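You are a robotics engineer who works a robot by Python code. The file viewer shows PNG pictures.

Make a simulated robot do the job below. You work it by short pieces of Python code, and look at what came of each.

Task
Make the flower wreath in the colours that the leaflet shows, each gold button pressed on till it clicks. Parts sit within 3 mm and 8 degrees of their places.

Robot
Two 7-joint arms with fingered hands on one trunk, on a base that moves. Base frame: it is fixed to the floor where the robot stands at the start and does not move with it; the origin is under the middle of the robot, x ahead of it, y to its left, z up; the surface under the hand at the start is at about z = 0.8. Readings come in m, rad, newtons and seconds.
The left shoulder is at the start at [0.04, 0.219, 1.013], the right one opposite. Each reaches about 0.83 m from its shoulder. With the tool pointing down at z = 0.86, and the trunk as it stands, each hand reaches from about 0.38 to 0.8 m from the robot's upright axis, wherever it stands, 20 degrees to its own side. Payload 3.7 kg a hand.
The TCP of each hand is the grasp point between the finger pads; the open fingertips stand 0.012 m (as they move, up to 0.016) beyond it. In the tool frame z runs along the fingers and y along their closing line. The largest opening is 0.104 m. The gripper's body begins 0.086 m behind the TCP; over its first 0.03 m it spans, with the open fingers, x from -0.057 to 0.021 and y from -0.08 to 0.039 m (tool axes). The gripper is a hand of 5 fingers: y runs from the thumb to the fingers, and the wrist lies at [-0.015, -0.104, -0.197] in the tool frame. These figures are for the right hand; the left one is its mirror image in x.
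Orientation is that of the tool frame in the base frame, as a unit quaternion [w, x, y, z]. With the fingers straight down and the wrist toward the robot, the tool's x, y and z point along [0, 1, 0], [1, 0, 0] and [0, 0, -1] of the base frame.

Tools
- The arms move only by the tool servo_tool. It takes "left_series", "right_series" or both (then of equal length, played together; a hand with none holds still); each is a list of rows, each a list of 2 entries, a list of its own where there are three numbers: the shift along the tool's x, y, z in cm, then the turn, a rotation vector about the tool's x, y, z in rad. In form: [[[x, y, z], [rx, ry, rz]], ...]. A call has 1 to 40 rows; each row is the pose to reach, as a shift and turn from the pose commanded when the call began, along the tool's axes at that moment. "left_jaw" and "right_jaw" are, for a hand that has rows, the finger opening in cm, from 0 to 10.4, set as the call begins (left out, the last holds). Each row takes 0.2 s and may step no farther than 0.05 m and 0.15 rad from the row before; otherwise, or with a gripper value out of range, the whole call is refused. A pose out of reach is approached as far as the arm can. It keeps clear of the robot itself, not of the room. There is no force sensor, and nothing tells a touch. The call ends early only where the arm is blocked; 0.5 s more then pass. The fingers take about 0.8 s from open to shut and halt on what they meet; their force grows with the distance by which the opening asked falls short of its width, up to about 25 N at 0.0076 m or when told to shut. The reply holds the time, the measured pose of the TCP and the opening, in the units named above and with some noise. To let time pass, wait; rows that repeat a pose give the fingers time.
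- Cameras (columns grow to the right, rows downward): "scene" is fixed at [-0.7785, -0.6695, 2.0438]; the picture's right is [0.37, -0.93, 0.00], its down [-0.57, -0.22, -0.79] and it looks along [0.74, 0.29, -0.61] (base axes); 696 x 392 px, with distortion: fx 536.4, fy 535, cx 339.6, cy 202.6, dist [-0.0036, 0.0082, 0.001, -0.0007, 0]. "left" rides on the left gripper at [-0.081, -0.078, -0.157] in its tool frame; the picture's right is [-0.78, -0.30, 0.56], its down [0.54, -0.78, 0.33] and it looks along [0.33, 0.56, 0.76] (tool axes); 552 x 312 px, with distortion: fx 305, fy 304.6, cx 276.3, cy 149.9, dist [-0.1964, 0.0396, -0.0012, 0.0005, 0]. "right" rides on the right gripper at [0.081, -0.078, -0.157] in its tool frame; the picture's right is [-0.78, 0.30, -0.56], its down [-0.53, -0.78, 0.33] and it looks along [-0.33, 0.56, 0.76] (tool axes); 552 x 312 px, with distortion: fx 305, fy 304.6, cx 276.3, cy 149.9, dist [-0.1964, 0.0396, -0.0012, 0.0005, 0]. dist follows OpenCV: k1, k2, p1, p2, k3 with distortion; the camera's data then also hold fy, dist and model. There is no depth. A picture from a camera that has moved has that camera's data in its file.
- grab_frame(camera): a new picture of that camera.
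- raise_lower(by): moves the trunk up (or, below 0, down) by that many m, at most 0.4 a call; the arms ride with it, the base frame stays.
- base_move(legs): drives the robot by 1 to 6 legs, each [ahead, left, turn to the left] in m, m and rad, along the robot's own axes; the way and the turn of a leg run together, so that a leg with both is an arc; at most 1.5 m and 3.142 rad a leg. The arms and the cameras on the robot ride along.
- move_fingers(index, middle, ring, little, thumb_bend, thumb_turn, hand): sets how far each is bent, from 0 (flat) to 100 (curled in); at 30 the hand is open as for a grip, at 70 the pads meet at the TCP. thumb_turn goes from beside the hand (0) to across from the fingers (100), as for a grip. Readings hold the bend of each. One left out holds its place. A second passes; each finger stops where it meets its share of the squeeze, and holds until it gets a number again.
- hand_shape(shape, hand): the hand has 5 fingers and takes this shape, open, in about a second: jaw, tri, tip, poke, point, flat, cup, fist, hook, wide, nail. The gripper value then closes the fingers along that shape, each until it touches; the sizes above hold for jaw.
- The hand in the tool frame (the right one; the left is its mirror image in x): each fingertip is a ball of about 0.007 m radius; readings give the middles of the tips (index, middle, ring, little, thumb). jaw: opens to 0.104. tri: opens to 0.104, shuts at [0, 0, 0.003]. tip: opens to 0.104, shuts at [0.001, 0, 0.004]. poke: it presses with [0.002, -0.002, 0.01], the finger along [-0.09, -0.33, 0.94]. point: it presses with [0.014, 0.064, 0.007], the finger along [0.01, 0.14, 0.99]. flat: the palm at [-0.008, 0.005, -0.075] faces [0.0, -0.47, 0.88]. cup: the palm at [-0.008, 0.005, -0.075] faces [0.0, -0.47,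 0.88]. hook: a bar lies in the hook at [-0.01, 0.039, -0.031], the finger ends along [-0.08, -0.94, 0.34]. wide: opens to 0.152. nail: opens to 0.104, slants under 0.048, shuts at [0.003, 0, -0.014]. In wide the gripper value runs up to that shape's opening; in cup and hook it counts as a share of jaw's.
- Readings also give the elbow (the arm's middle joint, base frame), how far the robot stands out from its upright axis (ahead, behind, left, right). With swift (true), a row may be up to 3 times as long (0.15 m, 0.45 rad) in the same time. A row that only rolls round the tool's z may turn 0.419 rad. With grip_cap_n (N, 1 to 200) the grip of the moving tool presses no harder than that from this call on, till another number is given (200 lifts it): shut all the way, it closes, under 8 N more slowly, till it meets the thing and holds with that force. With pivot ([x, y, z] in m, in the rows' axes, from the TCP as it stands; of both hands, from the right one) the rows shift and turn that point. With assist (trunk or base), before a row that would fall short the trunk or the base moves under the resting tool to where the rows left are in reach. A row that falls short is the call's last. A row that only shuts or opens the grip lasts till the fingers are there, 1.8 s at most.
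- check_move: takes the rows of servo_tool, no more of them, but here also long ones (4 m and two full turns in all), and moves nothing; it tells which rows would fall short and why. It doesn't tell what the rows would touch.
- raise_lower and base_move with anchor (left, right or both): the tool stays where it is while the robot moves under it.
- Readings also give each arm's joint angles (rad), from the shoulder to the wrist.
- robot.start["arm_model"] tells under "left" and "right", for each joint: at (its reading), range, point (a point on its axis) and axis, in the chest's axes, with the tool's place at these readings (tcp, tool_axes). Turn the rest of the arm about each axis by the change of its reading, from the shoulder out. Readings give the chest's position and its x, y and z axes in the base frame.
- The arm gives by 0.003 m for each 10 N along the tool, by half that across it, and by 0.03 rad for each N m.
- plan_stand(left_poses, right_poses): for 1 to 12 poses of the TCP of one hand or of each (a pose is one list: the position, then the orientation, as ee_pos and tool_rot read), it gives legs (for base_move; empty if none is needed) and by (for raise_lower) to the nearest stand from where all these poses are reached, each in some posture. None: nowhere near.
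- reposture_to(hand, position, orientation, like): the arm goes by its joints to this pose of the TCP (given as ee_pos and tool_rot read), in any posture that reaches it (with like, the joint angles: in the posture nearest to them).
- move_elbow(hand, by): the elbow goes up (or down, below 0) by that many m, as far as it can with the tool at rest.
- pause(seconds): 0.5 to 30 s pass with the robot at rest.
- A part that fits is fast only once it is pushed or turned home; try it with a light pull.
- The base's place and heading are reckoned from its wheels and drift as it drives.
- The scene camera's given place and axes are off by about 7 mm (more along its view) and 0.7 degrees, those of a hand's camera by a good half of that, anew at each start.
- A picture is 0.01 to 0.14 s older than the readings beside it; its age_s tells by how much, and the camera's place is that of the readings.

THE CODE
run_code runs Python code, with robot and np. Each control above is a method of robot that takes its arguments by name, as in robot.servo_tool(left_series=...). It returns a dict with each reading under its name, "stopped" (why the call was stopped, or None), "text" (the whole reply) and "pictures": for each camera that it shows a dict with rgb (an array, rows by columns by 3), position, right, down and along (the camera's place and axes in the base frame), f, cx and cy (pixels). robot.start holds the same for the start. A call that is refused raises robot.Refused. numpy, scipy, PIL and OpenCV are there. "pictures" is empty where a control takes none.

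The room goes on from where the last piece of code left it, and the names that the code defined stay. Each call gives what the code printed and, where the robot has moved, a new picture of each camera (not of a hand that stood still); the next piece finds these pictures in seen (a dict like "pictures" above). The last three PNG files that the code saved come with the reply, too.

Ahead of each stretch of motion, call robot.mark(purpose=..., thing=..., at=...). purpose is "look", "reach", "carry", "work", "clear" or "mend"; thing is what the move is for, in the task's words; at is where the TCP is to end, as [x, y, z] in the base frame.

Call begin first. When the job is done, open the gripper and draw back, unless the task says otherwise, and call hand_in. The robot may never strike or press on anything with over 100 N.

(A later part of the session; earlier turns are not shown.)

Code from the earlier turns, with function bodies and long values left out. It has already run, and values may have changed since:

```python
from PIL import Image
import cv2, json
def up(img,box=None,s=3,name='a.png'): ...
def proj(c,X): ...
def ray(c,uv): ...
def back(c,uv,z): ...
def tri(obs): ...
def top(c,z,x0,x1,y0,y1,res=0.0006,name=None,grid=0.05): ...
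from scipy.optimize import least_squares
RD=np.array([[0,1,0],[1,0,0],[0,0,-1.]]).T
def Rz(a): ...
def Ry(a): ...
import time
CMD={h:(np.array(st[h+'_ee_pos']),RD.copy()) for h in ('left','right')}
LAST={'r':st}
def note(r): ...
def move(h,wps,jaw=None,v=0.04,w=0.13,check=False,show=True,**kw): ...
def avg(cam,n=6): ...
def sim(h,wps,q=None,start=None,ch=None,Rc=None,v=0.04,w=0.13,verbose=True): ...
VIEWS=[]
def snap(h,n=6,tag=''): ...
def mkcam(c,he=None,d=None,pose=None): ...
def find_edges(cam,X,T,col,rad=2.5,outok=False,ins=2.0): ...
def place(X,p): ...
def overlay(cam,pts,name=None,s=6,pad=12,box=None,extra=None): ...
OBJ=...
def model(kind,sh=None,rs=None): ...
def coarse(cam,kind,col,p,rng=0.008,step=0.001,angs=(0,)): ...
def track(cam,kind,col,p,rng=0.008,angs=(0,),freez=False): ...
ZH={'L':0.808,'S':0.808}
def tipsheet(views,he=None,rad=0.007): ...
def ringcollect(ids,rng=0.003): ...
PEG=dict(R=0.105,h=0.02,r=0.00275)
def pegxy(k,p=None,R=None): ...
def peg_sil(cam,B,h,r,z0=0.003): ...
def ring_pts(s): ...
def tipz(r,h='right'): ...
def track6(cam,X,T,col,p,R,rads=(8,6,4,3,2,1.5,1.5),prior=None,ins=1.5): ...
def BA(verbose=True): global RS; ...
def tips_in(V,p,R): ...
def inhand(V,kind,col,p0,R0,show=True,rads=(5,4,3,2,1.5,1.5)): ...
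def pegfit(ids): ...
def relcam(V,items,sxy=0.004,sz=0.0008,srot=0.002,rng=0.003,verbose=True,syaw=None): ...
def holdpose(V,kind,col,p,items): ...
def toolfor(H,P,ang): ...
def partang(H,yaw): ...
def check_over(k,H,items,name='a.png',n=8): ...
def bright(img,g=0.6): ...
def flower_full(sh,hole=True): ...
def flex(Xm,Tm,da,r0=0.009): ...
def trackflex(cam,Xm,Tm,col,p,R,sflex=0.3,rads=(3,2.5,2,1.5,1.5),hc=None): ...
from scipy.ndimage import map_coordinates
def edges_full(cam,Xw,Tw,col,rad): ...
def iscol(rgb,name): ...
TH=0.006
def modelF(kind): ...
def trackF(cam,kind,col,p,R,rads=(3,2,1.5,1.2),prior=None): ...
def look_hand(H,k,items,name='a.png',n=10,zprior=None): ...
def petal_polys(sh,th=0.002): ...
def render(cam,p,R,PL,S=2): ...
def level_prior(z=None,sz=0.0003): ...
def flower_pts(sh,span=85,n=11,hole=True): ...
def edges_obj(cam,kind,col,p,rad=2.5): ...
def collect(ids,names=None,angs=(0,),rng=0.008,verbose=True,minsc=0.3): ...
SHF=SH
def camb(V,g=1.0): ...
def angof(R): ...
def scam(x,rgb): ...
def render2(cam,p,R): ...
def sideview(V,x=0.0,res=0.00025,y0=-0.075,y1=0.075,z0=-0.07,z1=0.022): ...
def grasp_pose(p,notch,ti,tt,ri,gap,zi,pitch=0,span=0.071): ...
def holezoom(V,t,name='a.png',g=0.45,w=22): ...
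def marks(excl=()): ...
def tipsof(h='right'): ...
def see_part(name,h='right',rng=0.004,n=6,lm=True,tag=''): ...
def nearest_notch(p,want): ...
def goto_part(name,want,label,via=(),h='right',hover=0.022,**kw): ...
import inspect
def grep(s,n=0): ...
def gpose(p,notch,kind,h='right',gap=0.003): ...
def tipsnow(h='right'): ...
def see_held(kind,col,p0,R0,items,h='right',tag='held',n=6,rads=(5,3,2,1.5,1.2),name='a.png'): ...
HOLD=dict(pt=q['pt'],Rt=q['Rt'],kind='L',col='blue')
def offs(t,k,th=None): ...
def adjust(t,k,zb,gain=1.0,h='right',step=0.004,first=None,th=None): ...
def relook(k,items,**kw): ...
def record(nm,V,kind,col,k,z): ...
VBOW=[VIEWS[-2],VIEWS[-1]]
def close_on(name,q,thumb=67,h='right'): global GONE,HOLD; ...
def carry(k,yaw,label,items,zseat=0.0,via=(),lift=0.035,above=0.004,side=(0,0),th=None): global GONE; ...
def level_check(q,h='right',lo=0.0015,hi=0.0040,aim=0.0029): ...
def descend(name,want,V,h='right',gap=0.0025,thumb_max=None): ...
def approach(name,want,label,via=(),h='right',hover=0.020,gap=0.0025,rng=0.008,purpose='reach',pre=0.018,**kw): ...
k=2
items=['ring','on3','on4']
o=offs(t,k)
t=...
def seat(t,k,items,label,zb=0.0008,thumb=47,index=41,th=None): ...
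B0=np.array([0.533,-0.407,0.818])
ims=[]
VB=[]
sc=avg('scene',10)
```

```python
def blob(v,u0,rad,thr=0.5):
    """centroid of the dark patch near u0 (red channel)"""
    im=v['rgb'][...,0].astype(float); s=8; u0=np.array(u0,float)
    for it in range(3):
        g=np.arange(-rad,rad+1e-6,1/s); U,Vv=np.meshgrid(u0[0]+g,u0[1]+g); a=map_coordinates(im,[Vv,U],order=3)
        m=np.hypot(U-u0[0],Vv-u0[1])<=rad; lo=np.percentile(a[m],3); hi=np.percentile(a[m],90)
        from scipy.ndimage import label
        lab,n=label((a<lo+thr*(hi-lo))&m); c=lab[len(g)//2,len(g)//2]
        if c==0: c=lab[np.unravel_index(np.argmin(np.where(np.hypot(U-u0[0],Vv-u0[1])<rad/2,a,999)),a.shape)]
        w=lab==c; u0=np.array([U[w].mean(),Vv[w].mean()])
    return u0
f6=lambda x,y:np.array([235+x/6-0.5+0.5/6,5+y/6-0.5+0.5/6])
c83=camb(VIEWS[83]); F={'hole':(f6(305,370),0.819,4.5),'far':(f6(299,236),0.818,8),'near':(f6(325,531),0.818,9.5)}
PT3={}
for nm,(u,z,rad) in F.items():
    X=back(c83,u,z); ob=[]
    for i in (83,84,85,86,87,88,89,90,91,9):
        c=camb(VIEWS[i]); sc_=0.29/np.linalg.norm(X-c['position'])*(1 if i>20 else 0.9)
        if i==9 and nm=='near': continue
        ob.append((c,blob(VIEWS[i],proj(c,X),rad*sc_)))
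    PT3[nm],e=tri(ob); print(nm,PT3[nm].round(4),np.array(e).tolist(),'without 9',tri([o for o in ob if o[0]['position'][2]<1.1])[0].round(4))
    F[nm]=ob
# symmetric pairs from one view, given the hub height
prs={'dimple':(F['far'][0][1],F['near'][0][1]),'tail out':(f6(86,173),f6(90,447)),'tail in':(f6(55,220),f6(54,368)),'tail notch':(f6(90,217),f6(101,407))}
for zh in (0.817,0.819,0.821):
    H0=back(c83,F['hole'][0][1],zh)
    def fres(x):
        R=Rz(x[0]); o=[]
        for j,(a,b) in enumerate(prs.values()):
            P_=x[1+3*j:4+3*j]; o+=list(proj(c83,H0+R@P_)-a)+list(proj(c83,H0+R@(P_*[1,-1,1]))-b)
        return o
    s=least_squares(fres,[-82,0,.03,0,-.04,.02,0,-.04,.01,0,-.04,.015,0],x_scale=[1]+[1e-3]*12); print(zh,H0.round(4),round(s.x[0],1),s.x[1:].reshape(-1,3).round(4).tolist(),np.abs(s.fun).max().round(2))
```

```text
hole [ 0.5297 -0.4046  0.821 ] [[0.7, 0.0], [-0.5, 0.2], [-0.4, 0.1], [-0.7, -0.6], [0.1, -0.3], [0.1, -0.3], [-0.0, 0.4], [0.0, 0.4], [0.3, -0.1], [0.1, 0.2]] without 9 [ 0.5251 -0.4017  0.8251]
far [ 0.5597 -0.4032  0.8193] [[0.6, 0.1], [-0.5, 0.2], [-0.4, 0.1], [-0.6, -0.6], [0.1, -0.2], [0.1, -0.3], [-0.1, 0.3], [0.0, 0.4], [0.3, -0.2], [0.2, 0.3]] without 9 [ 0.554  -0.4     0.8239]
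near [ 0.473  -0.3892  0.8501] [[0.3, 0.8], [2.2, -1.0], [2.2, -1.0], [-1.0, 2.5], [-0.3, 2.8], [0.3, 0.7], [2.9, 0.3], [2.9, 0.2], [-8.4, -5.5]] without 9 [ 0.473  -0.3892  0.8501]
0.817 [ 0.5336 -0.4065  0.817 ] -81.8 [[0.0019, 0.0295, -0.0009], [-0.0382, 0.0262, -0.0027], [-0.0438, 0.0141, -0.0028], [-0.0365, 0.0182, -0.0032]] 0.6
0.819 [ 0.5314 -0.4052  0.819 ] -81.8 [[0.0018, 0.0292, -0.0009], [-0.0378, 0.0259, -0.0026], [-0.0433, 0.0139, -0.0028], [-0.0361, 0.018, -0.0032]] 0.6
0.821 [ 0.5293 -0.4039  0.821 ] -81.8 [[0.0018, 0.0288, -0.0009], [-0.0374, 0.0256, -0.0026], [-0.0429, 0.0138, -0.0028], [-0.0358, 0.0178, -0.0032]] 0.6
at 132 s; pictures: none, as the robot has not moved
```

```python
def rect(c,p,R,z,lim=(-0.05,0.026,-0.052,0.052),res=0.00013):
    xs=np.arange(lim[1],lim[0],-res); ys=np.arange(lim[3],lim[2],-res)
    G=np.stack(np.broadcast_arrays(xs[:,None],ys[None,:],z),-1)@R.T+p; uv=proj(c,G).astype(np.float32)
    im=cv2.remap(c['rgb'],uv[...,0],uv[...,1],cv2.INTER_CUBIC)
    for x in np.arange(-0.05,0.026,0.005):
        for y in np.arange(-0.05,0.051,0.005):
            big=abs(x/0.01-round(x/0.01))<0.01 and abs(y/0.01-round(y/0.01))<0.01
            cv2.circle(im,(int(round((lim[3]-y)/res)),int(round((lim[1]-x)/res))),2 if big else 1,(0,0,255) if big else (0,0,0),-1)
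    return im
ims=[]
for i,z in ((83,-0.001),(86,-0.001),(83,-0.0028),(9,-0.001)):
    c=camb(VIEWS[i]); u=blob(VIEWS[i],proj(c,[0.5304,-0.4046,0.820]),4.5 if i>20 else 2.2); H0=back(c,u,0.820); print(H0)
    ims.append(rect(c,H0,Rz(-81.8),z))
Image.fromarray(np.vstack([np.hstack(ims[:2]),np.hstack(ims[2:])])).save('a.png'); print(ims[0].shape)
```

```text
[ 0.53035389 -0.40452805  0.82      ]
[ 0.53036895 -0.40612664  0.82      ]
[ 0.53035389 -0.40452805  0.82      ]
[ 0.53029193 -0.40476165  0.82      ]
(585, 800, 3)
at 132 s; pictures: a.png
```

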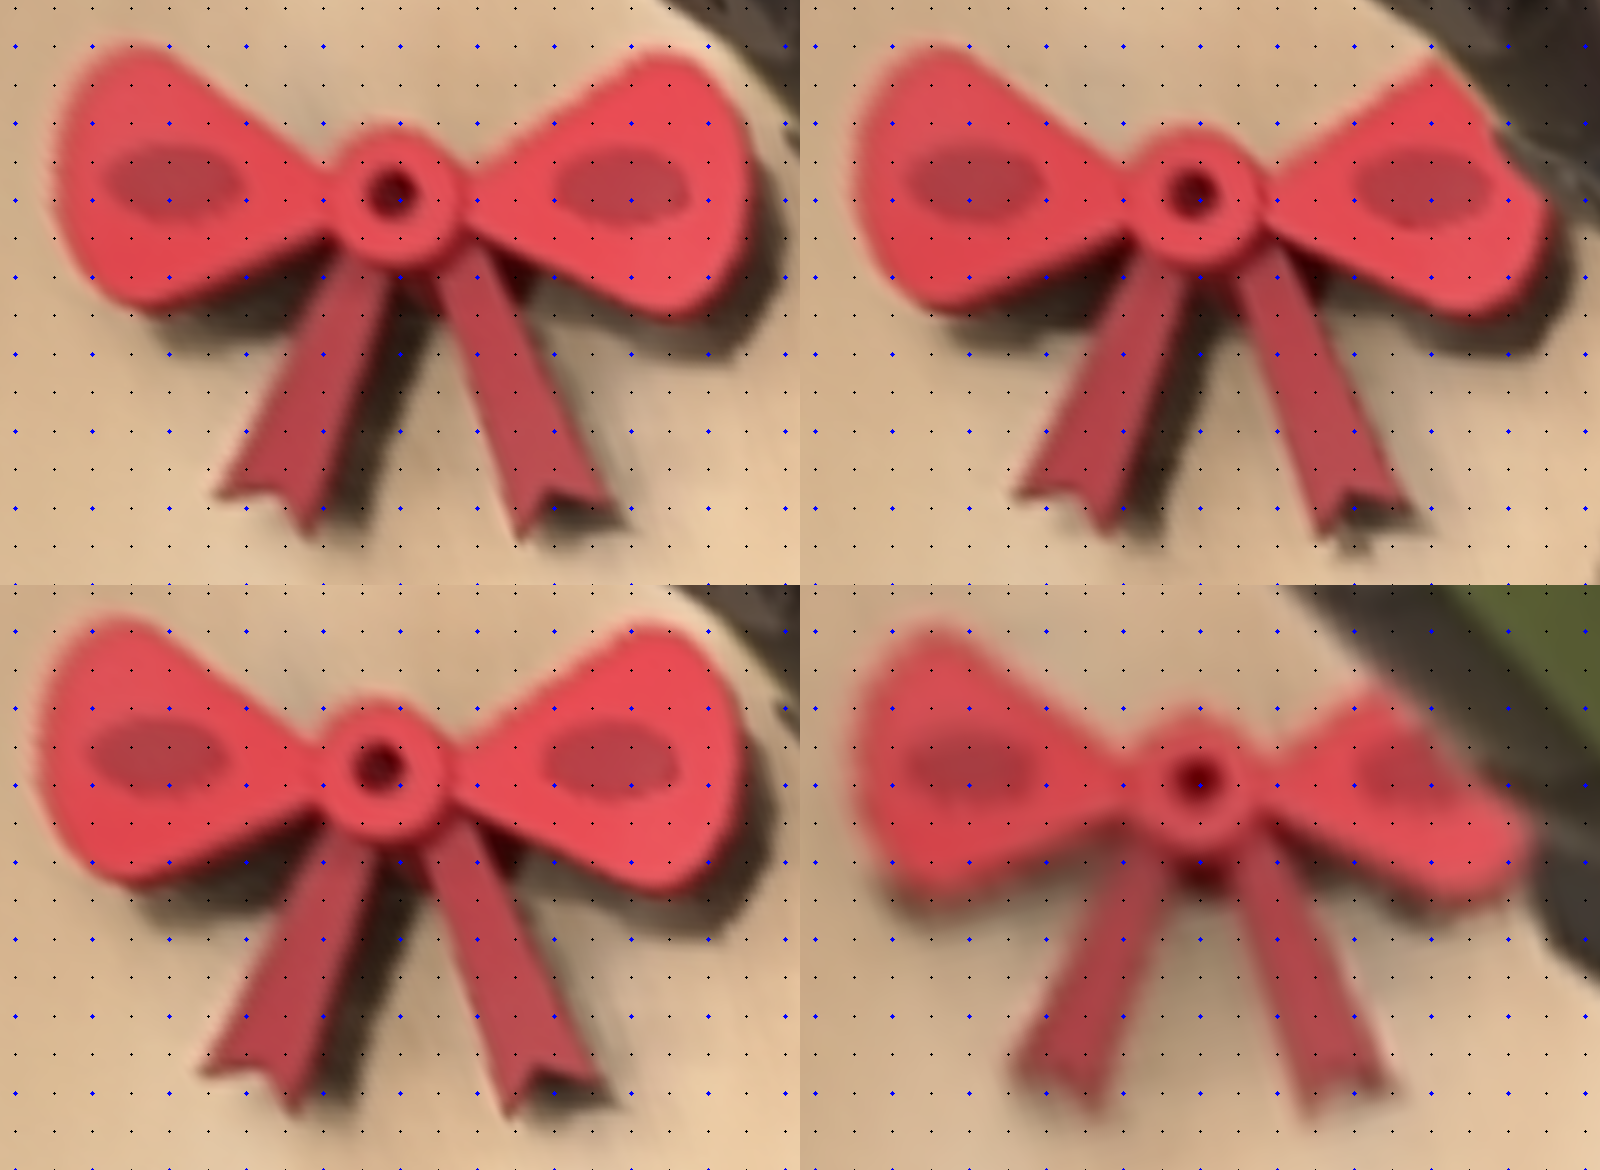

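```python
def bow_model():
    from scipy.interpolate import splprep,splev
    Lp=np.array([(170,52),(150,43),(128,41),(103,50),(80,75),(62,115),(53,160),(52,200),(60,240),(80,277),(105,299),(130,306),(155,303)],float)
    A_=np.c_[(200-Lp[:,1]-4)*0.00013,(400-Lp[:,0])*0.00013]
    tck,_=splprep(A_.T,s=2e-7); s=np.linspace(0.03,0.97,13); arc=np.array(splev(s,tck)).T; tn=np.array(splev(s,tck,der=1)).T
    nb=np.array([0.0031,0.0098]); nf=np.array([-0.0037,0.0096]); fr=np.array([.25,.5,.75])[:,None]
    X2=np.vstack([nb+(A_[0]-nb)*fr,arc,A_[-1]+(nf-A_[-1])*fr]); T2=np.vstack([np.tile(A_[0]-nb,(3,1)),tn,np.tile(nf-A_[-1],(3,1))]); Z=[-0.001]*19; TK=[0.002]*19
    poly=np.array([(-0.0054,0.0094),(-0.0381,0.0262),(-0.0369,0.0179),(-0.043,0.0142),(-0.0086,0.0033)])
    for j,fs in enumerate(([.3,.42,.54,.66,.78,.9],[.5],[.5],[.1,.22,.34,.46,.58,.7])):
        for f_ in fs: X2=np.vstack([X2,poly[j]+(poly[j+1]-poly[j])*f_]); T2=np.vstack([T2,poly[j+1]-poly[j]]); Z.append(-0.0028); TK.append(0.0012)
    T2/=np.linalg.norm(T2,axis=1)[:,None]
    X=np.vstack([np.c_[X2,Z],np.c_[X2*[1,-1],Z]]); T=np.vstack([np.c_[T2,0*T2[:,0]],np.c_[T2*[-1,1],0*T2[:,0]]]); TK=np.r_[TK,TK]
    N=np.cross(T,[0,0,1.]); X[:,2]-=TK*(N@[-1,-1,0]>0)
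    b=np.linspace(0,2*np.pi,12,endpoint=False); Xs=[X];Ts=[T]
    for sg in (1,-1):
        Xs.append(np.c_[0.0019+0.005*np.cos(b),sg*0.029+0.0089*np.sin(b),0*b-0.0009]); t_=np.c_[0.005*np.sin(b),-0.0089*np.cos(b),0*b]; Ts.append(t_/np.linalg.norm(t_,axis=1)[:,None])
    b=np.linspace(0,2*np.pi,16,endpoint=False); Xs.append(0.0033*np.c_[np.cos(b),np.sin(b),0*b]); Ts.append(-np.c_[-np.sin(b),np.cos(b),0*b])
    return np.vstack(Xs),np.vstack(Ts)
MB=bow_model(); print(MB[0].shape)
def modelF(kind): return MB if kind=='B' else flower_full(SHF[kind])
_model0=model
def model(kind,sh=None,rs=None): return MB if kind=='B' else _model0(kind,sh,rs)
ZH['B']=0.8201; ims=[]
for i in (83,86,88):
    c=camb(VIEWS[i]); qb=trackF(c,'B','red',[0.5304,-0.4046,0.8201],Rz(-82),prior=level_prior(0.8201,0.0002)); print(qb['p'].round(4),angof(qb['R']),qb['rms'],qb['ok'].sum())
    ims.append(overlay(c,MB[0]@qb['R'].T+qb['p'],None,6,box=(235,5,335,135)))
Image.fromarray(np.hstack(ims)).save('a.png')
OBJ['bow']=['B','red',np.array([0.5304,-0.4048,0.8201,np.radians(-82.2)])]
def bowpose(p,gap=0.003,yi=0.050,zi=0.0043,dz=-0.0025):
    R=Rz(np.degrees(p[3])+90+1.4)@Ry(-0.9)@RD; Rb=Rz(np.degrees(p[3]))
    return p[:3]+Rb@[0.002,0.0498+gap,dz]-R@[-0.0025,yi,zi],R
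tg,Rg=bowpose(OBJ['bow'][2]); print(tg)
p_,R_=CMD['right']; y_=R_[:,1]
W0=[(p_+y_*0.0015,R_),(p_+y_*0.004,R_),(p_+y_*0.0065+[0,0,0.001],R_),(p_+y_*0.007+[0,0,0.015],R_,0.015),(p_+y_*0.007+[0,0,0.045],R_,0.03)]
W1=[(tg+[0,0.01,0.05],Rg,0.045),(tg+[0,0,0.022],Rg,0.02)]
q1,_,_=sim('right',W0+W1+[(tg,Rg)])
Hb=dict(pt=Rg.T@(OBJ['bow'][2][:3]-tg),Rt=Rg.T@Rz(-82.2)); t2,R2=toolfor(Hb,np.r_[pegxy(0)[:2],0.855],2.2); print(t2)
sim('right',[(tg+[0,0,0.04],Rg),(t2+[0,0,0.02],R2),(t2-[0,0,0.026],R2)],q=q1,start=(tg,Rg))
```

```text
(106, 3)
[ 0.5305 -0.4046  0.8201] -82.63207866802772 0.4600479553161618 99
[ 0.5304 -0.4061  0.8201] -82.53327079927365 0.3933521400815525 90
[ 0.5304 -0.4051  0.8201] -82.6284709638933 0.45592810357190694 95
[ 0.53316582 -0.40515174  0.8211141 ]
right err 0.0001 {'leaf': 0.055, 'wall': 0.336, 'box': 0.445, 'body': 0.069, 'table': 0.103, 'cam': 0.059} q [ 1.05  1.2  -1.36  1.51  1.25 -0.64  0.25] elbow [ 0.157 -0.505  1.102]
[0.58339414 0.04703624 0.8560141 ]
right err 0.0001 {'leaf': 0.154, 'wall': 0.236, 'box': 0.55, 'body': 0.069, 'table': 0.112, 'cam': 0.033} q [ 1.27 -0.05 -1.29  0.46  1.82 -1.19 -1.31] elbow [ 0.342 -0.181  1.075]
at 132 s; pictures: a.png
```

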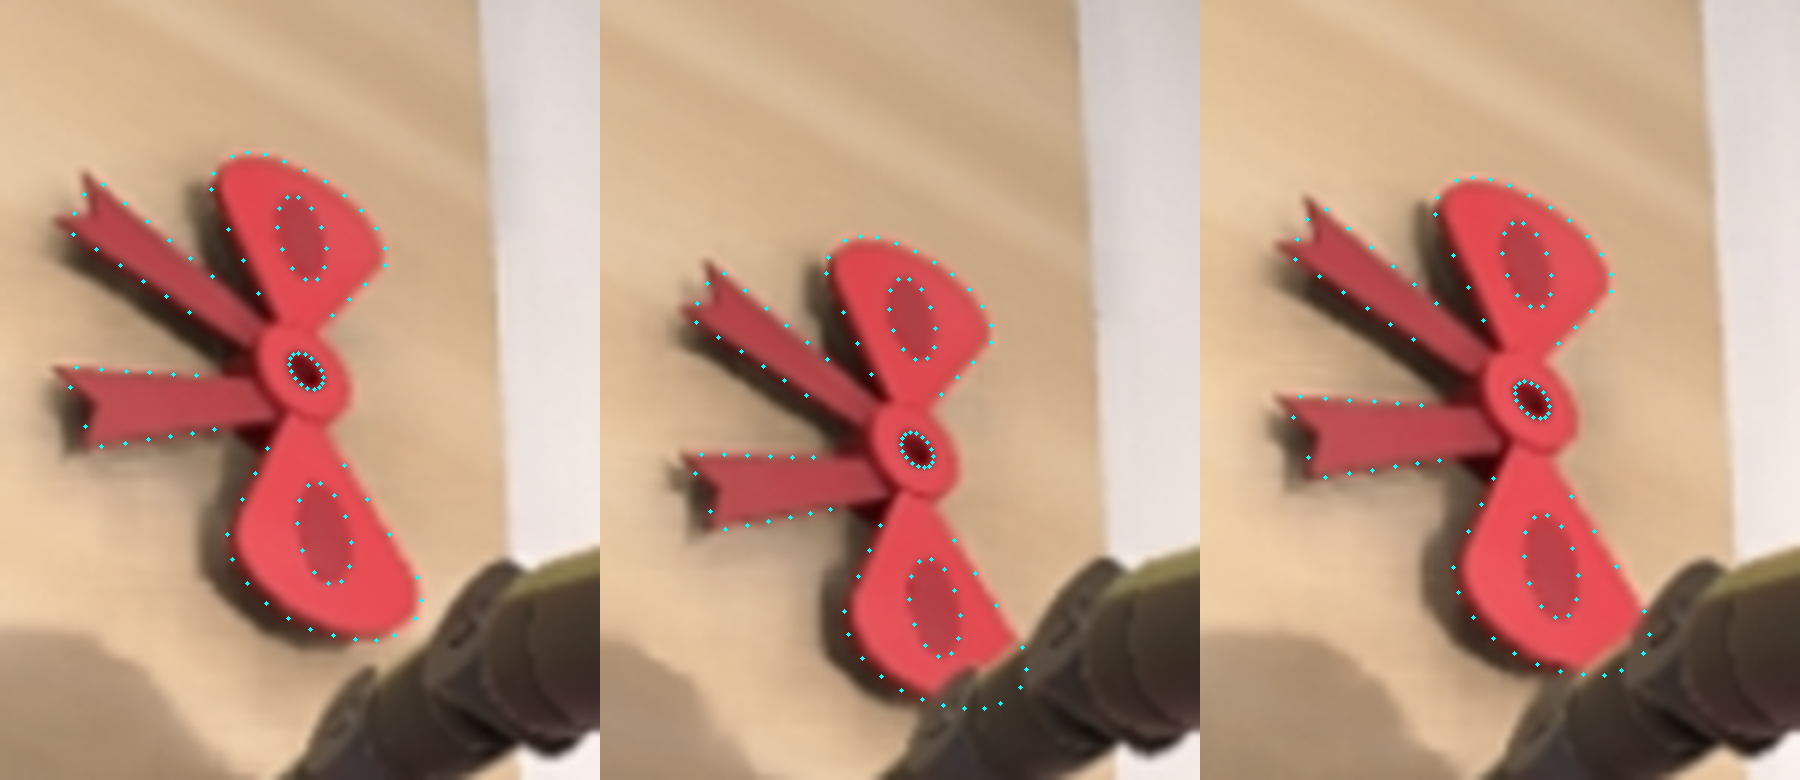

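```python
r=move('right',W0,show=False); print(r['right_fingertips'][0],r['right_fingertips'][4])
V=snap('right',6,'placed2'); relcam(V,['ring','on3','on4']); record('on2',V,'L','pink',2,OBJ['on3'][2][2])
up(V['rgb'],None,2,'b.png')
if abs(np.degrees(OBJ['on2'][2][3])-2.2)<5:
    robot.mark(purpose='reach',thing='bow',at=tg.tolist())
    r=move('right',W1,grip_cap_n=20)
    r=note(robot.move_fingers(hand='right',index=36,middle=36,thumb_bend=27)); print(r['time_s'],r['right_bend'],r['right_fingertips'])
    time.sleep(0.8); print(tipsnow().round(4))
    V=snap('right',8,'bow hover'); c=camb(V); qb=trackF(c,'B','red',OBJ['bow'][2][:3],Rz(-82.6),rads=(5,3,2,1.5,1.2)); print(qb['p'].round(4),qb['R'][:,2].round(3),angof(qb['R']),qb['rms'],qb['ok'].sum())
    overlay(camb(V,0.8),MB[0]@qb['R'].T+qb['p'],'a.png',5,box=(190,90,390,280))
```

```text
[0.005, 0.0438, 0.0038] [0.0011, -0.0306, 0.0039]
  landmarks [('ring', 37), ('on3', 34)] rms 0.22 d [ 0.4  0.5  0.2 -0.1 -0.6 -0.1]
  on2 [-0.24 -0.14  6.34] -2.6 0.27 103
t 136.8 stopped None base [-0.0015, 0.001, 0.003] chest [-0.0004, 0.0001, 1.1639]
  right [ 0.5311 -0.4061  0.8435] err mm [-2.1 -0.9  0.4] rot err [-0.004  0.004 -0.001] w 0.0666 elbow [0.1513, -0.509, 1.1059] q [1.044, 1.22, -1.286, 1.557, 1.236, -0.71, 0.255]
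138.1 [36.0, 86.0, 100.0, 99.0, 30.0, 97.0] [[0.0055, 0.0514, 0.0033], [-0.0088, -0.0029, -0.0351], [-0.0243, -0.0101, -0.0634], [-0.0386, -0.0096, -0.0647], [0.0006, -0.0625, 0.0012]]
[[ 0.006   0.0514  0.0039]
 [-0.0094 -0.0032 -0.0349]
 [-0.0254 -0.0104 -0.0631]
 [-0.0377 -0.0093 -0.065 ]
 [ 0.0001 -0.062   0.0011]]
[ 0.5307 -0.4058  0.8197] [ 0.004 -0.018  1.   ] -82.37166922572696 0.47504754756491435 99
at 138 s; pictures: scene, right, b.png, a.png
```

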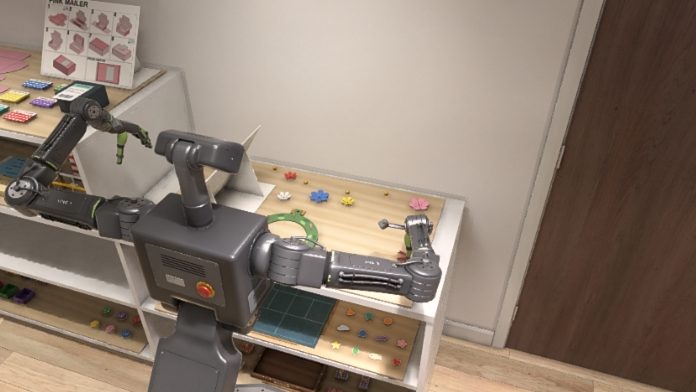

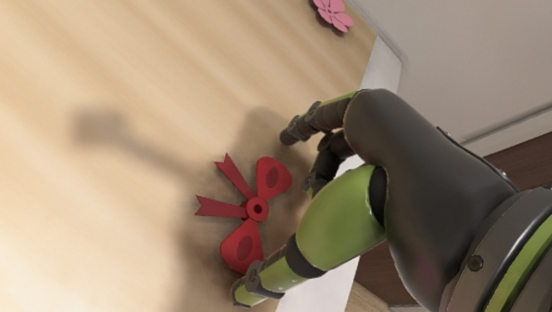

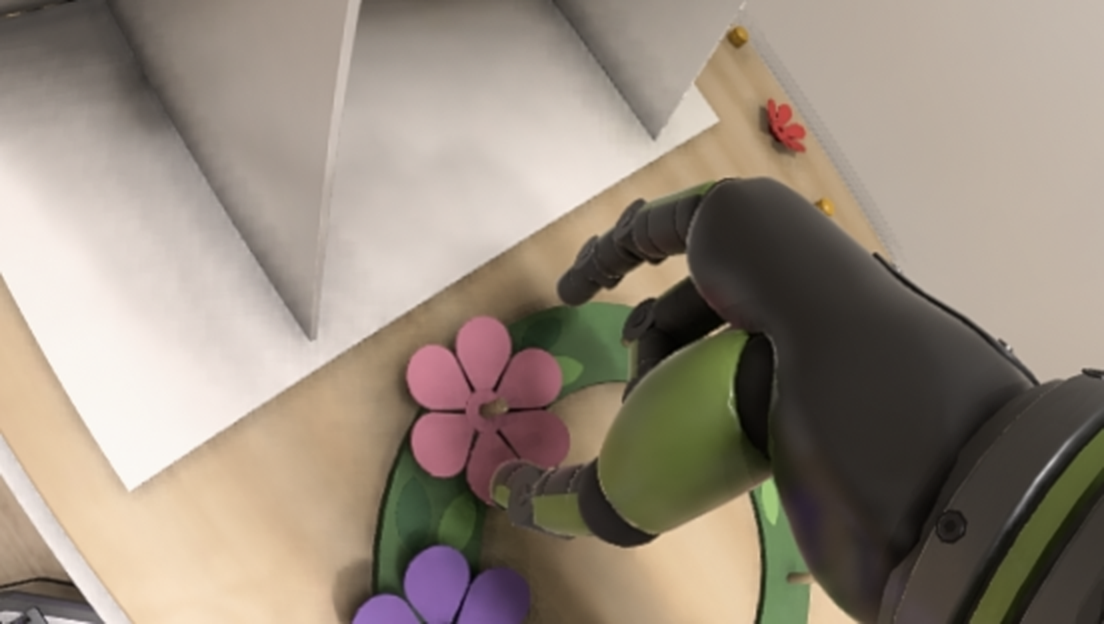

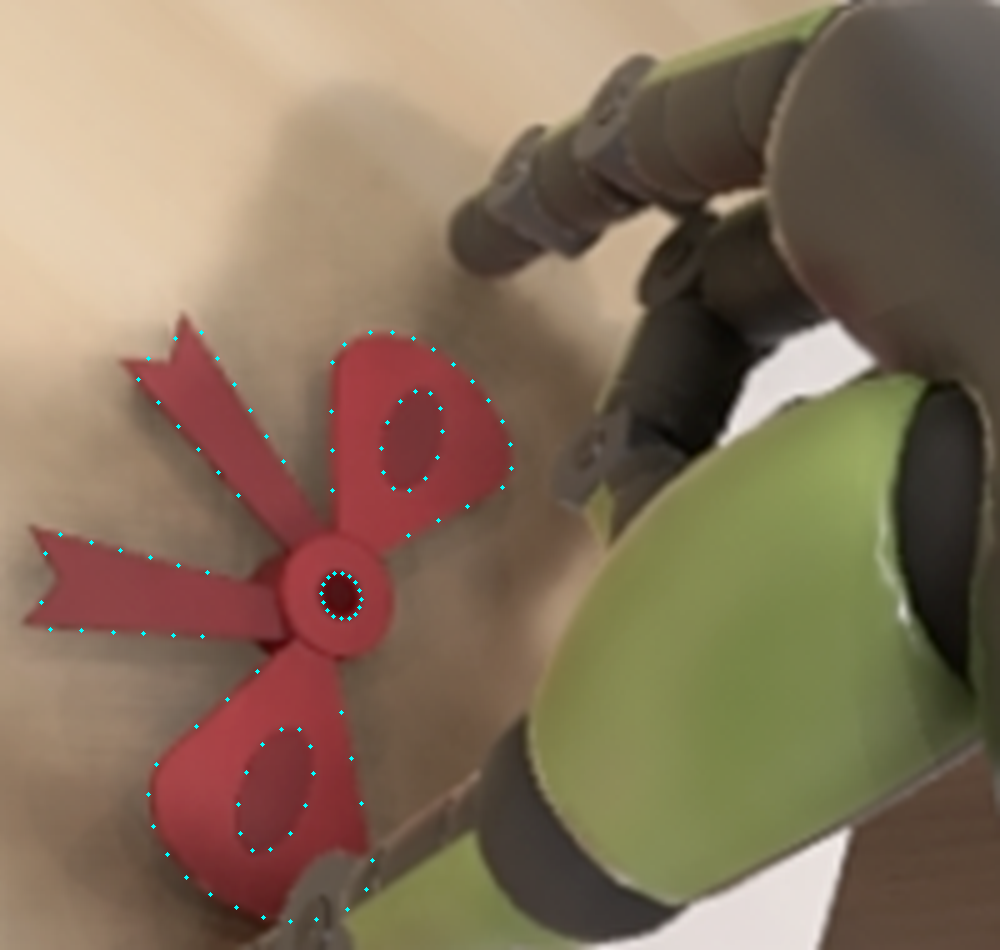

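```python
r=note(robot.move_fingers(hand='right',middle=36)); print(r['time_s'],r['right_bend'],r['right_fingertips'])
time.sleep(0.8); print(tipsnow().round(4))
V=snap('right',8,'bow hover'); c=camb(V); qb=trackF(c,'B','red',qb['p'],qb['R'],prior=level_prior(0.8200,0.0002)); print(qb['p'].round(4),qb['R'][:,2].round(3),angof(qb['R']),qb['rms'],qb['ok'].sum())
overlay(camb(V,0.8),MB[0]@qb['R'].T+qb['p'],'a.png',5,box=(190,90,390,280))
```

```text
139.4 [36.0, 72.0, 100.0, 99.0, 30.0, 97.0] [[0.0055, 0.0514, 0.0033], [-0.0119, 0.0162, -0.0118], [-0.0243, -0.0101, -0.0634], [-0.0386, -0.0096, -0.0647], [0.0006, -0.0625, 0.0012]]
[[ 0.006   0.0514  0.0039]
 [-0.0106  0.0165 -0.0116]
 [-0.0254 -0.0104 -0.0631]
 [-0.0377 -0.0093 -0.065 ]
 [ 0.0001 -0.062   0.0011]]
[ 0.5306 -0.4056  0.82  ] [ 0. -0.  1.] -82.51394024754603 0.4164306980161059 98
at 139 s; pictures: scene, a.png
```

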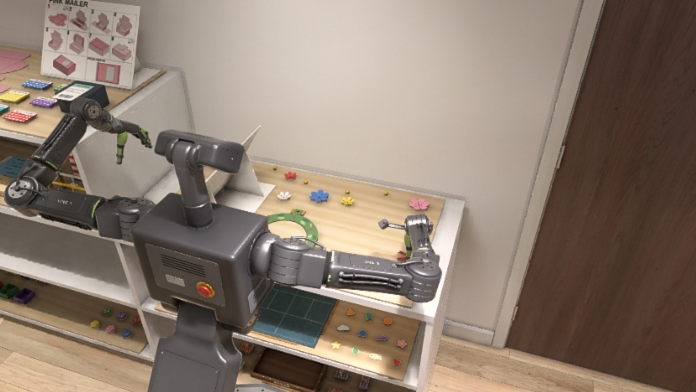

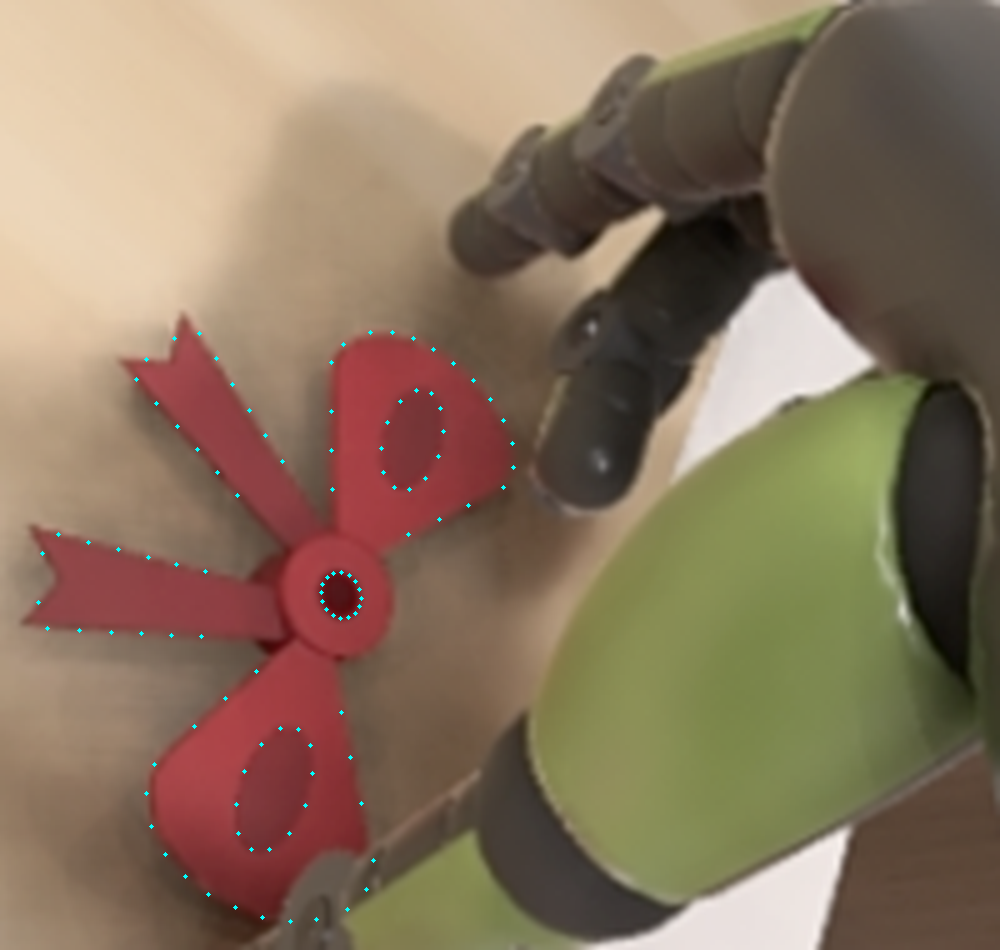

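```python
OBJ['bow'][2]=np.array([0.5306,-0.4056,0.8200,np.radians(-82.5)]); ZH['B']=0.8200
tg,Rg=bowpose(OBJ['bow'][2],yi=0.0514,zi=0.004)
r=move('right',[(tg+[0,0,0.014],Rg,0.003)],grip_cap_n=200); print(r['time_s'],r['right_bend'],r['right_fingertips'])
V=snap('right',8,'bow hover'); c=camb(V); qb=trackF(c,'B','red',qb['p'],qb['R'],prior=level_prior(0.8200,0.0002)); print(qb['p'].round(4),qb['R'][:,2].round(3),angof(qb['R']),qb['rms'],qb['ok'].sum())
print(tipsnow().round(4))
overlay(camb(V,0.8),MB[0]@qb['R'].T+qb['p'],'a.png',5,box=(190,90,390,280))
```

```text
t 140.5 stopped None base [-0.0015, 0.001, 0.003] chest [-0.0004, 0.0001, 1.1639]
  right [ 0.5325 -0.4066  0.8346] err mm [ 0.5 -0.4 -0.1] rot err [-0.003  0.006  0.005] w 0.0985 elbow [0.1516, -0.511, 1.1038] q [1.028, 1.215, -1.292, 1.543, 1.236, -0.691, 0.248]
140.5 [36.0, 43.0, 100.0, 99.0, 33.0, 97.0] [[0.0055, 0.0514, 0.0033], [-0.0113, 0.0435, 0.0003], [-0.0243, -0.0101, -0.0634], [-0.0386, -0.0096, -0.0647], [0.0006, -0.0625, 0.0012]]
[ 0.5304 -0.4048  0.82  ] [ 0. -0.  1.] -82.63773247898236 0.4680244037409773 100
[[ 0.0063  0.0516  0.0035]
 [-0.0106  0.0429  0.0004]
 [-0.0254 -0.0101 -0.0635]
 [-0.0377 -0.0089 -0.0655]
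 [-0.0003 -0.0618  0.0007]]
at 140 s; pictures: scene, right, a.png
```

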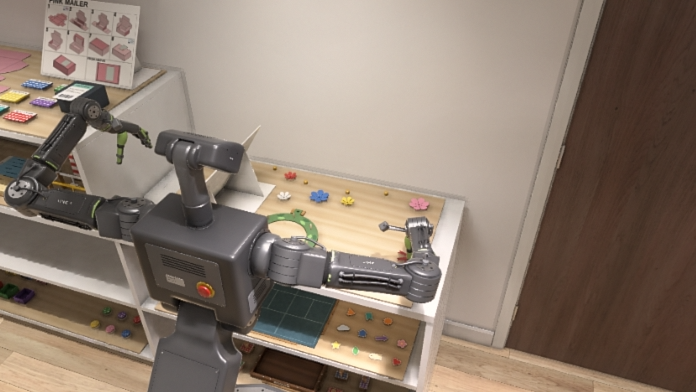

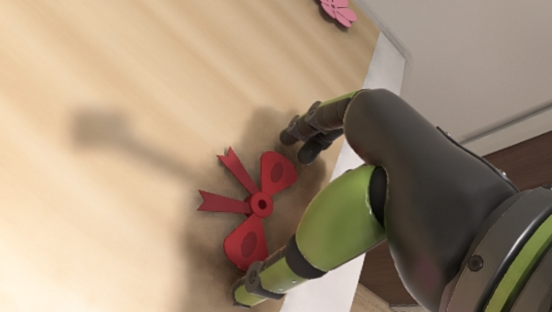

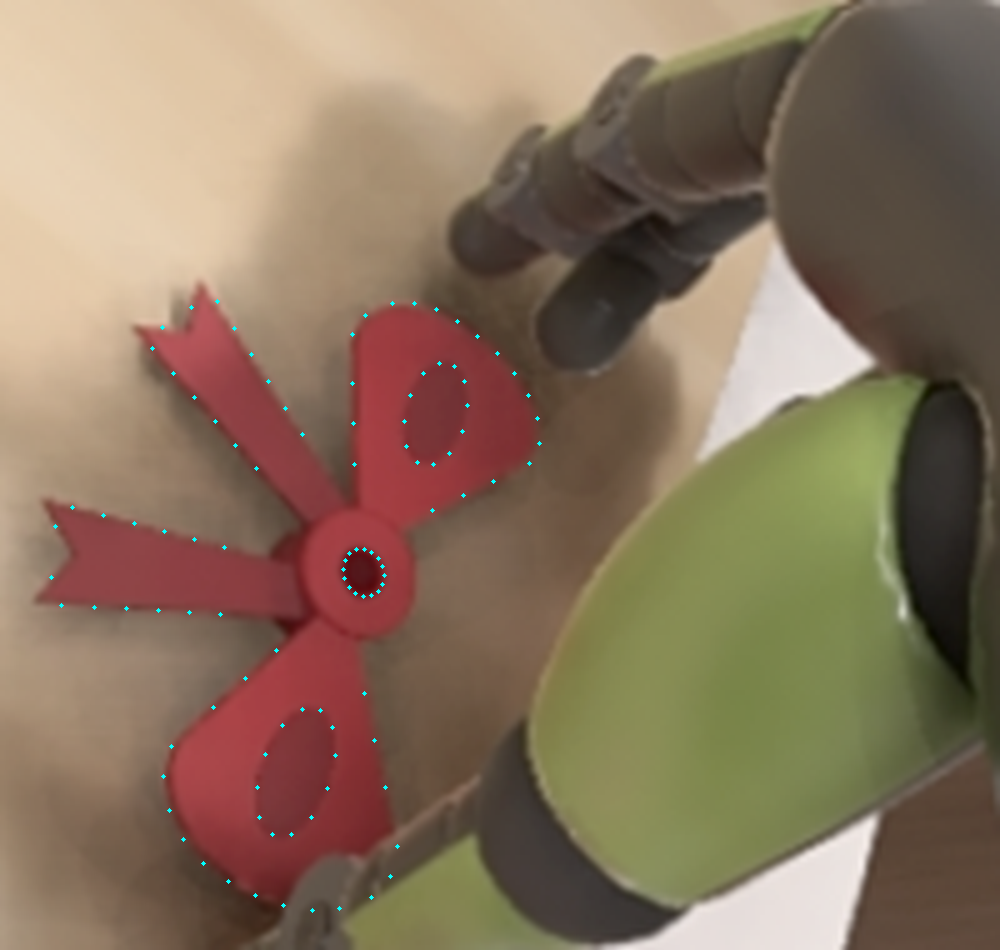

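```python
OBJ['bow'][2]=np.r_[qb['p'][:2],0.8200,np.radians(angof(qb['R']))]
tg,Rg=bowpose(OBJ['bow'][2],yi=0.0514,zi=0.004)
r=move('right',[(tg+[0,0,0.010],Rg,0.002),(tg+[0,0,0.003],Rg,0.004),(tg,Rg)]); print(r['time_s'],r['right_bend'],r['right_fingertips'])
def see_bow(p0,R0,items=(),name='a.png'):
    V=snap('right',8,'bow'); 
    if items: relcam(V,items,verbose=False)
    c=camb(V); pt,Rt=c['tool']; q=trackF(c,'B','red',p0,R0,rads=(5,3,2,1.5,1.2))
    if q is None: print('lost'); return V,None
    q['pt']=Rt.T@(q['p']-pt); q['Rt']=Rt.T@q['R']; q['tool']=(pt,Rt); tp=tipsnow()[[0,1,4]]
    print('  bow',q['p'].round(4),q['R'][:,2].round(3),round(angof(q['R']),1),round(q['rms'],2),q['ok'].sum(),'in tool',q['pt'].round(4),'\n  tips in bow',((tp@Rt.T+pt-q['p'])@q['R']).round(4).tolist(),'tips z by reading',((tp@Rt.T)[:,2]+LAST['r']['right_ee_pos'][2]).round(4))
    overlay(camb(V,0.8),MB[0]@q['R'].T+q['p'],name,5,box=(190,90,390,280)); return V,q
V,q=see_bow(qb['p'],qb['R'])
```

```text
t 142.0 stopped None base [-0.0015, 0.001, 0.003] chest [-0.0004, 0.0001, 1.1639]
  right [ 0.531  -0.4057  0.8207] err mm [-0.8 -0.3  0. ] rot err [-0.001 -0.001  0.003] w 0.0985 elbow [0.1544, -0.5075, 1.097] q [1.0, 1.204, -1.297, 1.532, 1.206, -0.654, 0.274]
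142.0 [36.0, 36.0, 100.0, 99.0, 33.0, 97.0] [[0.0055, 0.0514, 0.0033], [-0.0114, 0.0516, 0.0037], [-0.0243, -0.0101, -0.0634], [-0.0386, -0.0096, -0.0647], [0.0006, -0.0625, 0.0012]]
  bow [ 0.5318 -0.4055  0.8189] [ 0.001 -0.007  1.   ] -82.4 0.54 98 in tool [-0.0007  0.0002  0.0016] 
  tips in bow [[-0.0076, 0.0503, -0.0011], [0.0087, 0.0512, -0.001], [0.0009, -0.0617, -0.0001]] tips z by reading [0.818 0.818 0.819]
at 142 s; pictures: scene, right, a.png
```

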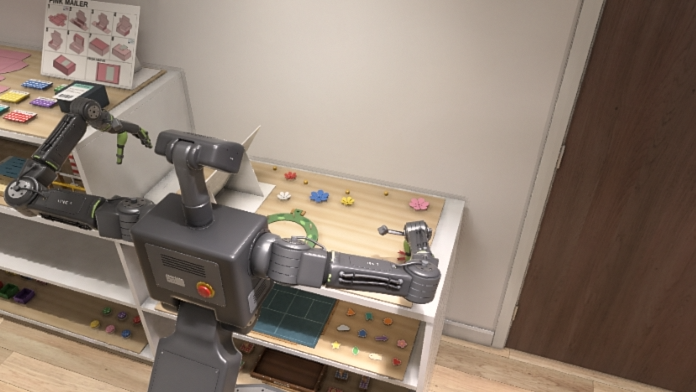

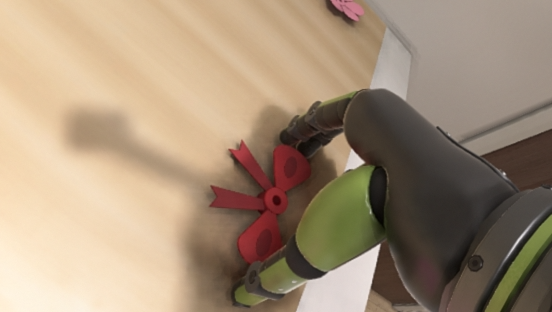

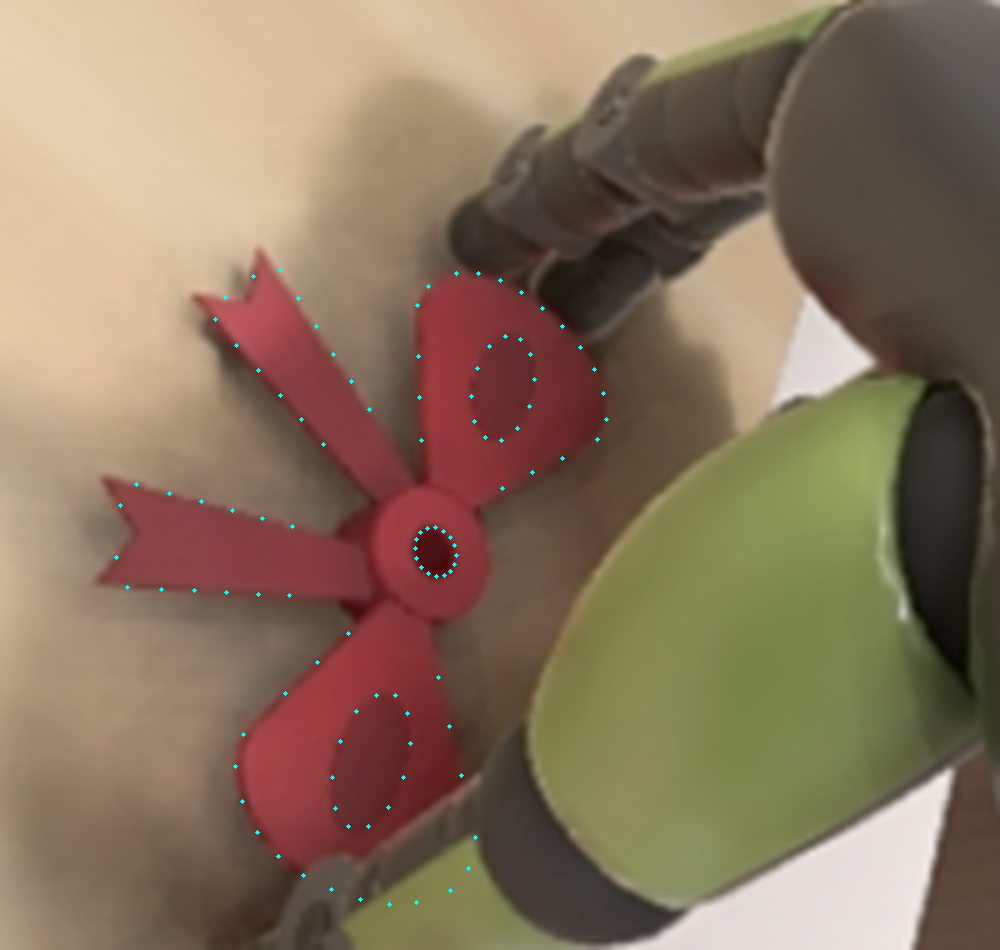

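```python
b=np.linspace(0,2*np.pi,40,endpoint=False); C=np.c_[np.cos(b),np.sin(b),0*b]; ims=[]
for v in (VIEWS[-1],VIEWS[-2],VIEWS[83]):
    c=camb(v,0.6); u=blob(v,proj(c,[0.5306,-0.4052,0.820]),6.5 if v['id']>90 else 4.5); H0=back(c,u,0.820); print(H0.round(4))
    pts=np.vstack([H0+C*0.009,H0+C[::2]*0.009-[0,0,0.008],H0+C[1::2]*0.009-[0,0,0.011]]); u=u.round().astype(int)
    ims.append(overlay(c,pts[:60],None,11,box=(u[0]-30,u[1]-22,u[0]+22,u[1]+26),extra=proj(c,pts[60:])))
Image.fromarray(np.hstack(ims)).save('a.png')
# joint fit with free height and scale
vs=[VIEWS[i] for i in (83,84,86,88,89)]+[v for v in VIEWS if v['tag'] in('bow hover','bow')]+[VIEWS[9]]
E_=[]
for v in vs:
    c=camb(v); qq=trackF(c,'B','red',[0.5305,-0.405,0.820],Rz(-82.5),prior=level_prior(0.820,0.0002)); E_.append(qq)
def fj(x):
    o=[]
    for j,(v,qq) in enumerate(zip(vs,E_)):
        d=x[5+6*j:11+6*j]; c=mkcam(v,d=d); X=(MB[0]*[x[4],x[4],1])[qq['ok']]@Rz(x[3]).T+x[:3]
        o+=[((proj(c,X)-qq['e'][qq['ok']])*qq['n'][qq['ok']]).sum(1)/1.5,d/[6e-4,6e-4,5e-4,1.5e-3,1.5e-3,1.5e-3]]
    return np.concatenate(o)
s=least_squares(fj,np.r_[0.5305,-0.405,0.820,-82.5,1,np.zeros(6*len(vs))],x_scale=np.r_[[1e-3]*3,1,.01,[1e-3]*(6*len(vs))]); cov=np.linalg.inv(s.jac.T@s.jac); print(s.x[:5].round(4),np.sqrt(np.diag(cov))[:5].round(4))
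```

```text
[ 0.5308 -0.405   0.82  ]
[ 0.5301 -0.4046  0.82  ]
[ 0.5304 -0.4045  0.82  ]
[  0.5302  -0.4049   0.8208 -82.5578   0.9896] [0.0007 0.0005 0.0008 0.1247 0.0052]
at 142 s; pictures: a.png
```

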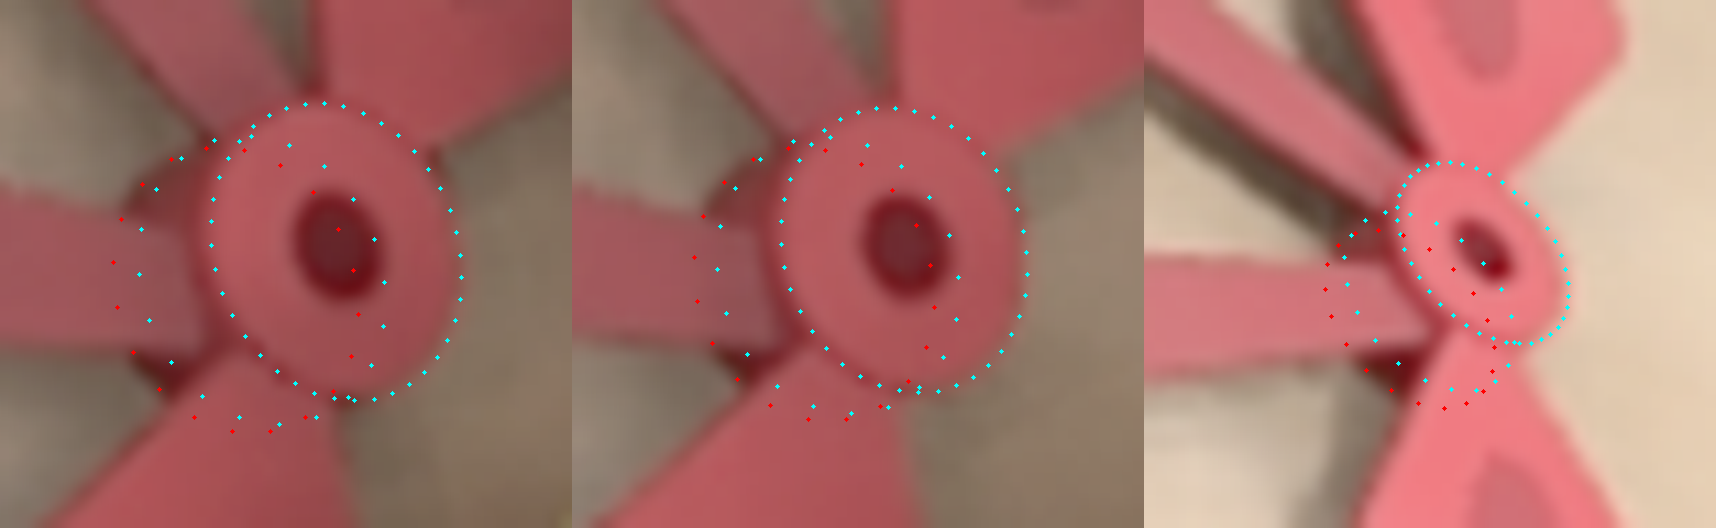

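```python
MB=(MB[0]*[0.99,0.99,1],MB[1]); ZH['B']=0.8208; THB=0.012
p_,R_=CMD['right']
r=move('right',[(p_,R_)],grip_cap_n=3,show=False)
r=note(robot.move_fingers(hand='right',thumb_bend=50)); print(r['time_s'],r['right_bend'],r['right_fingertips'])
V,q=see_bow(q['p']+[0,0,0.0015],q['R'])
```

```text
143.6 [36.0, 36.0, 100.0, 99.0, 37.0, 99.0] [[0.0059, 0.0523, 0.004], [-0.0113, 0.0514, 0.0046], [-0.0243, -0.0101, -0.0634], [-0.0386, -0.0096, -0.0647], [-0.003, -0.0514, 0.0037]]
  bow [ 0.5346 -0.4043  0.8198] [ 0.006 -0.004  1.   ] -82.1 0.54 96 in tool [0.0002 0.003  0.001 ] 
  tips in bow [[-0.0062, 0.0486, -0.0016], [0.01, 0.0494, -0.0015], [0.003, -0.0536, -0.0031]] tips z by reading [0.8183 0.8183 0.8173]
at 144 s; pictures: scene, right, a.png
```

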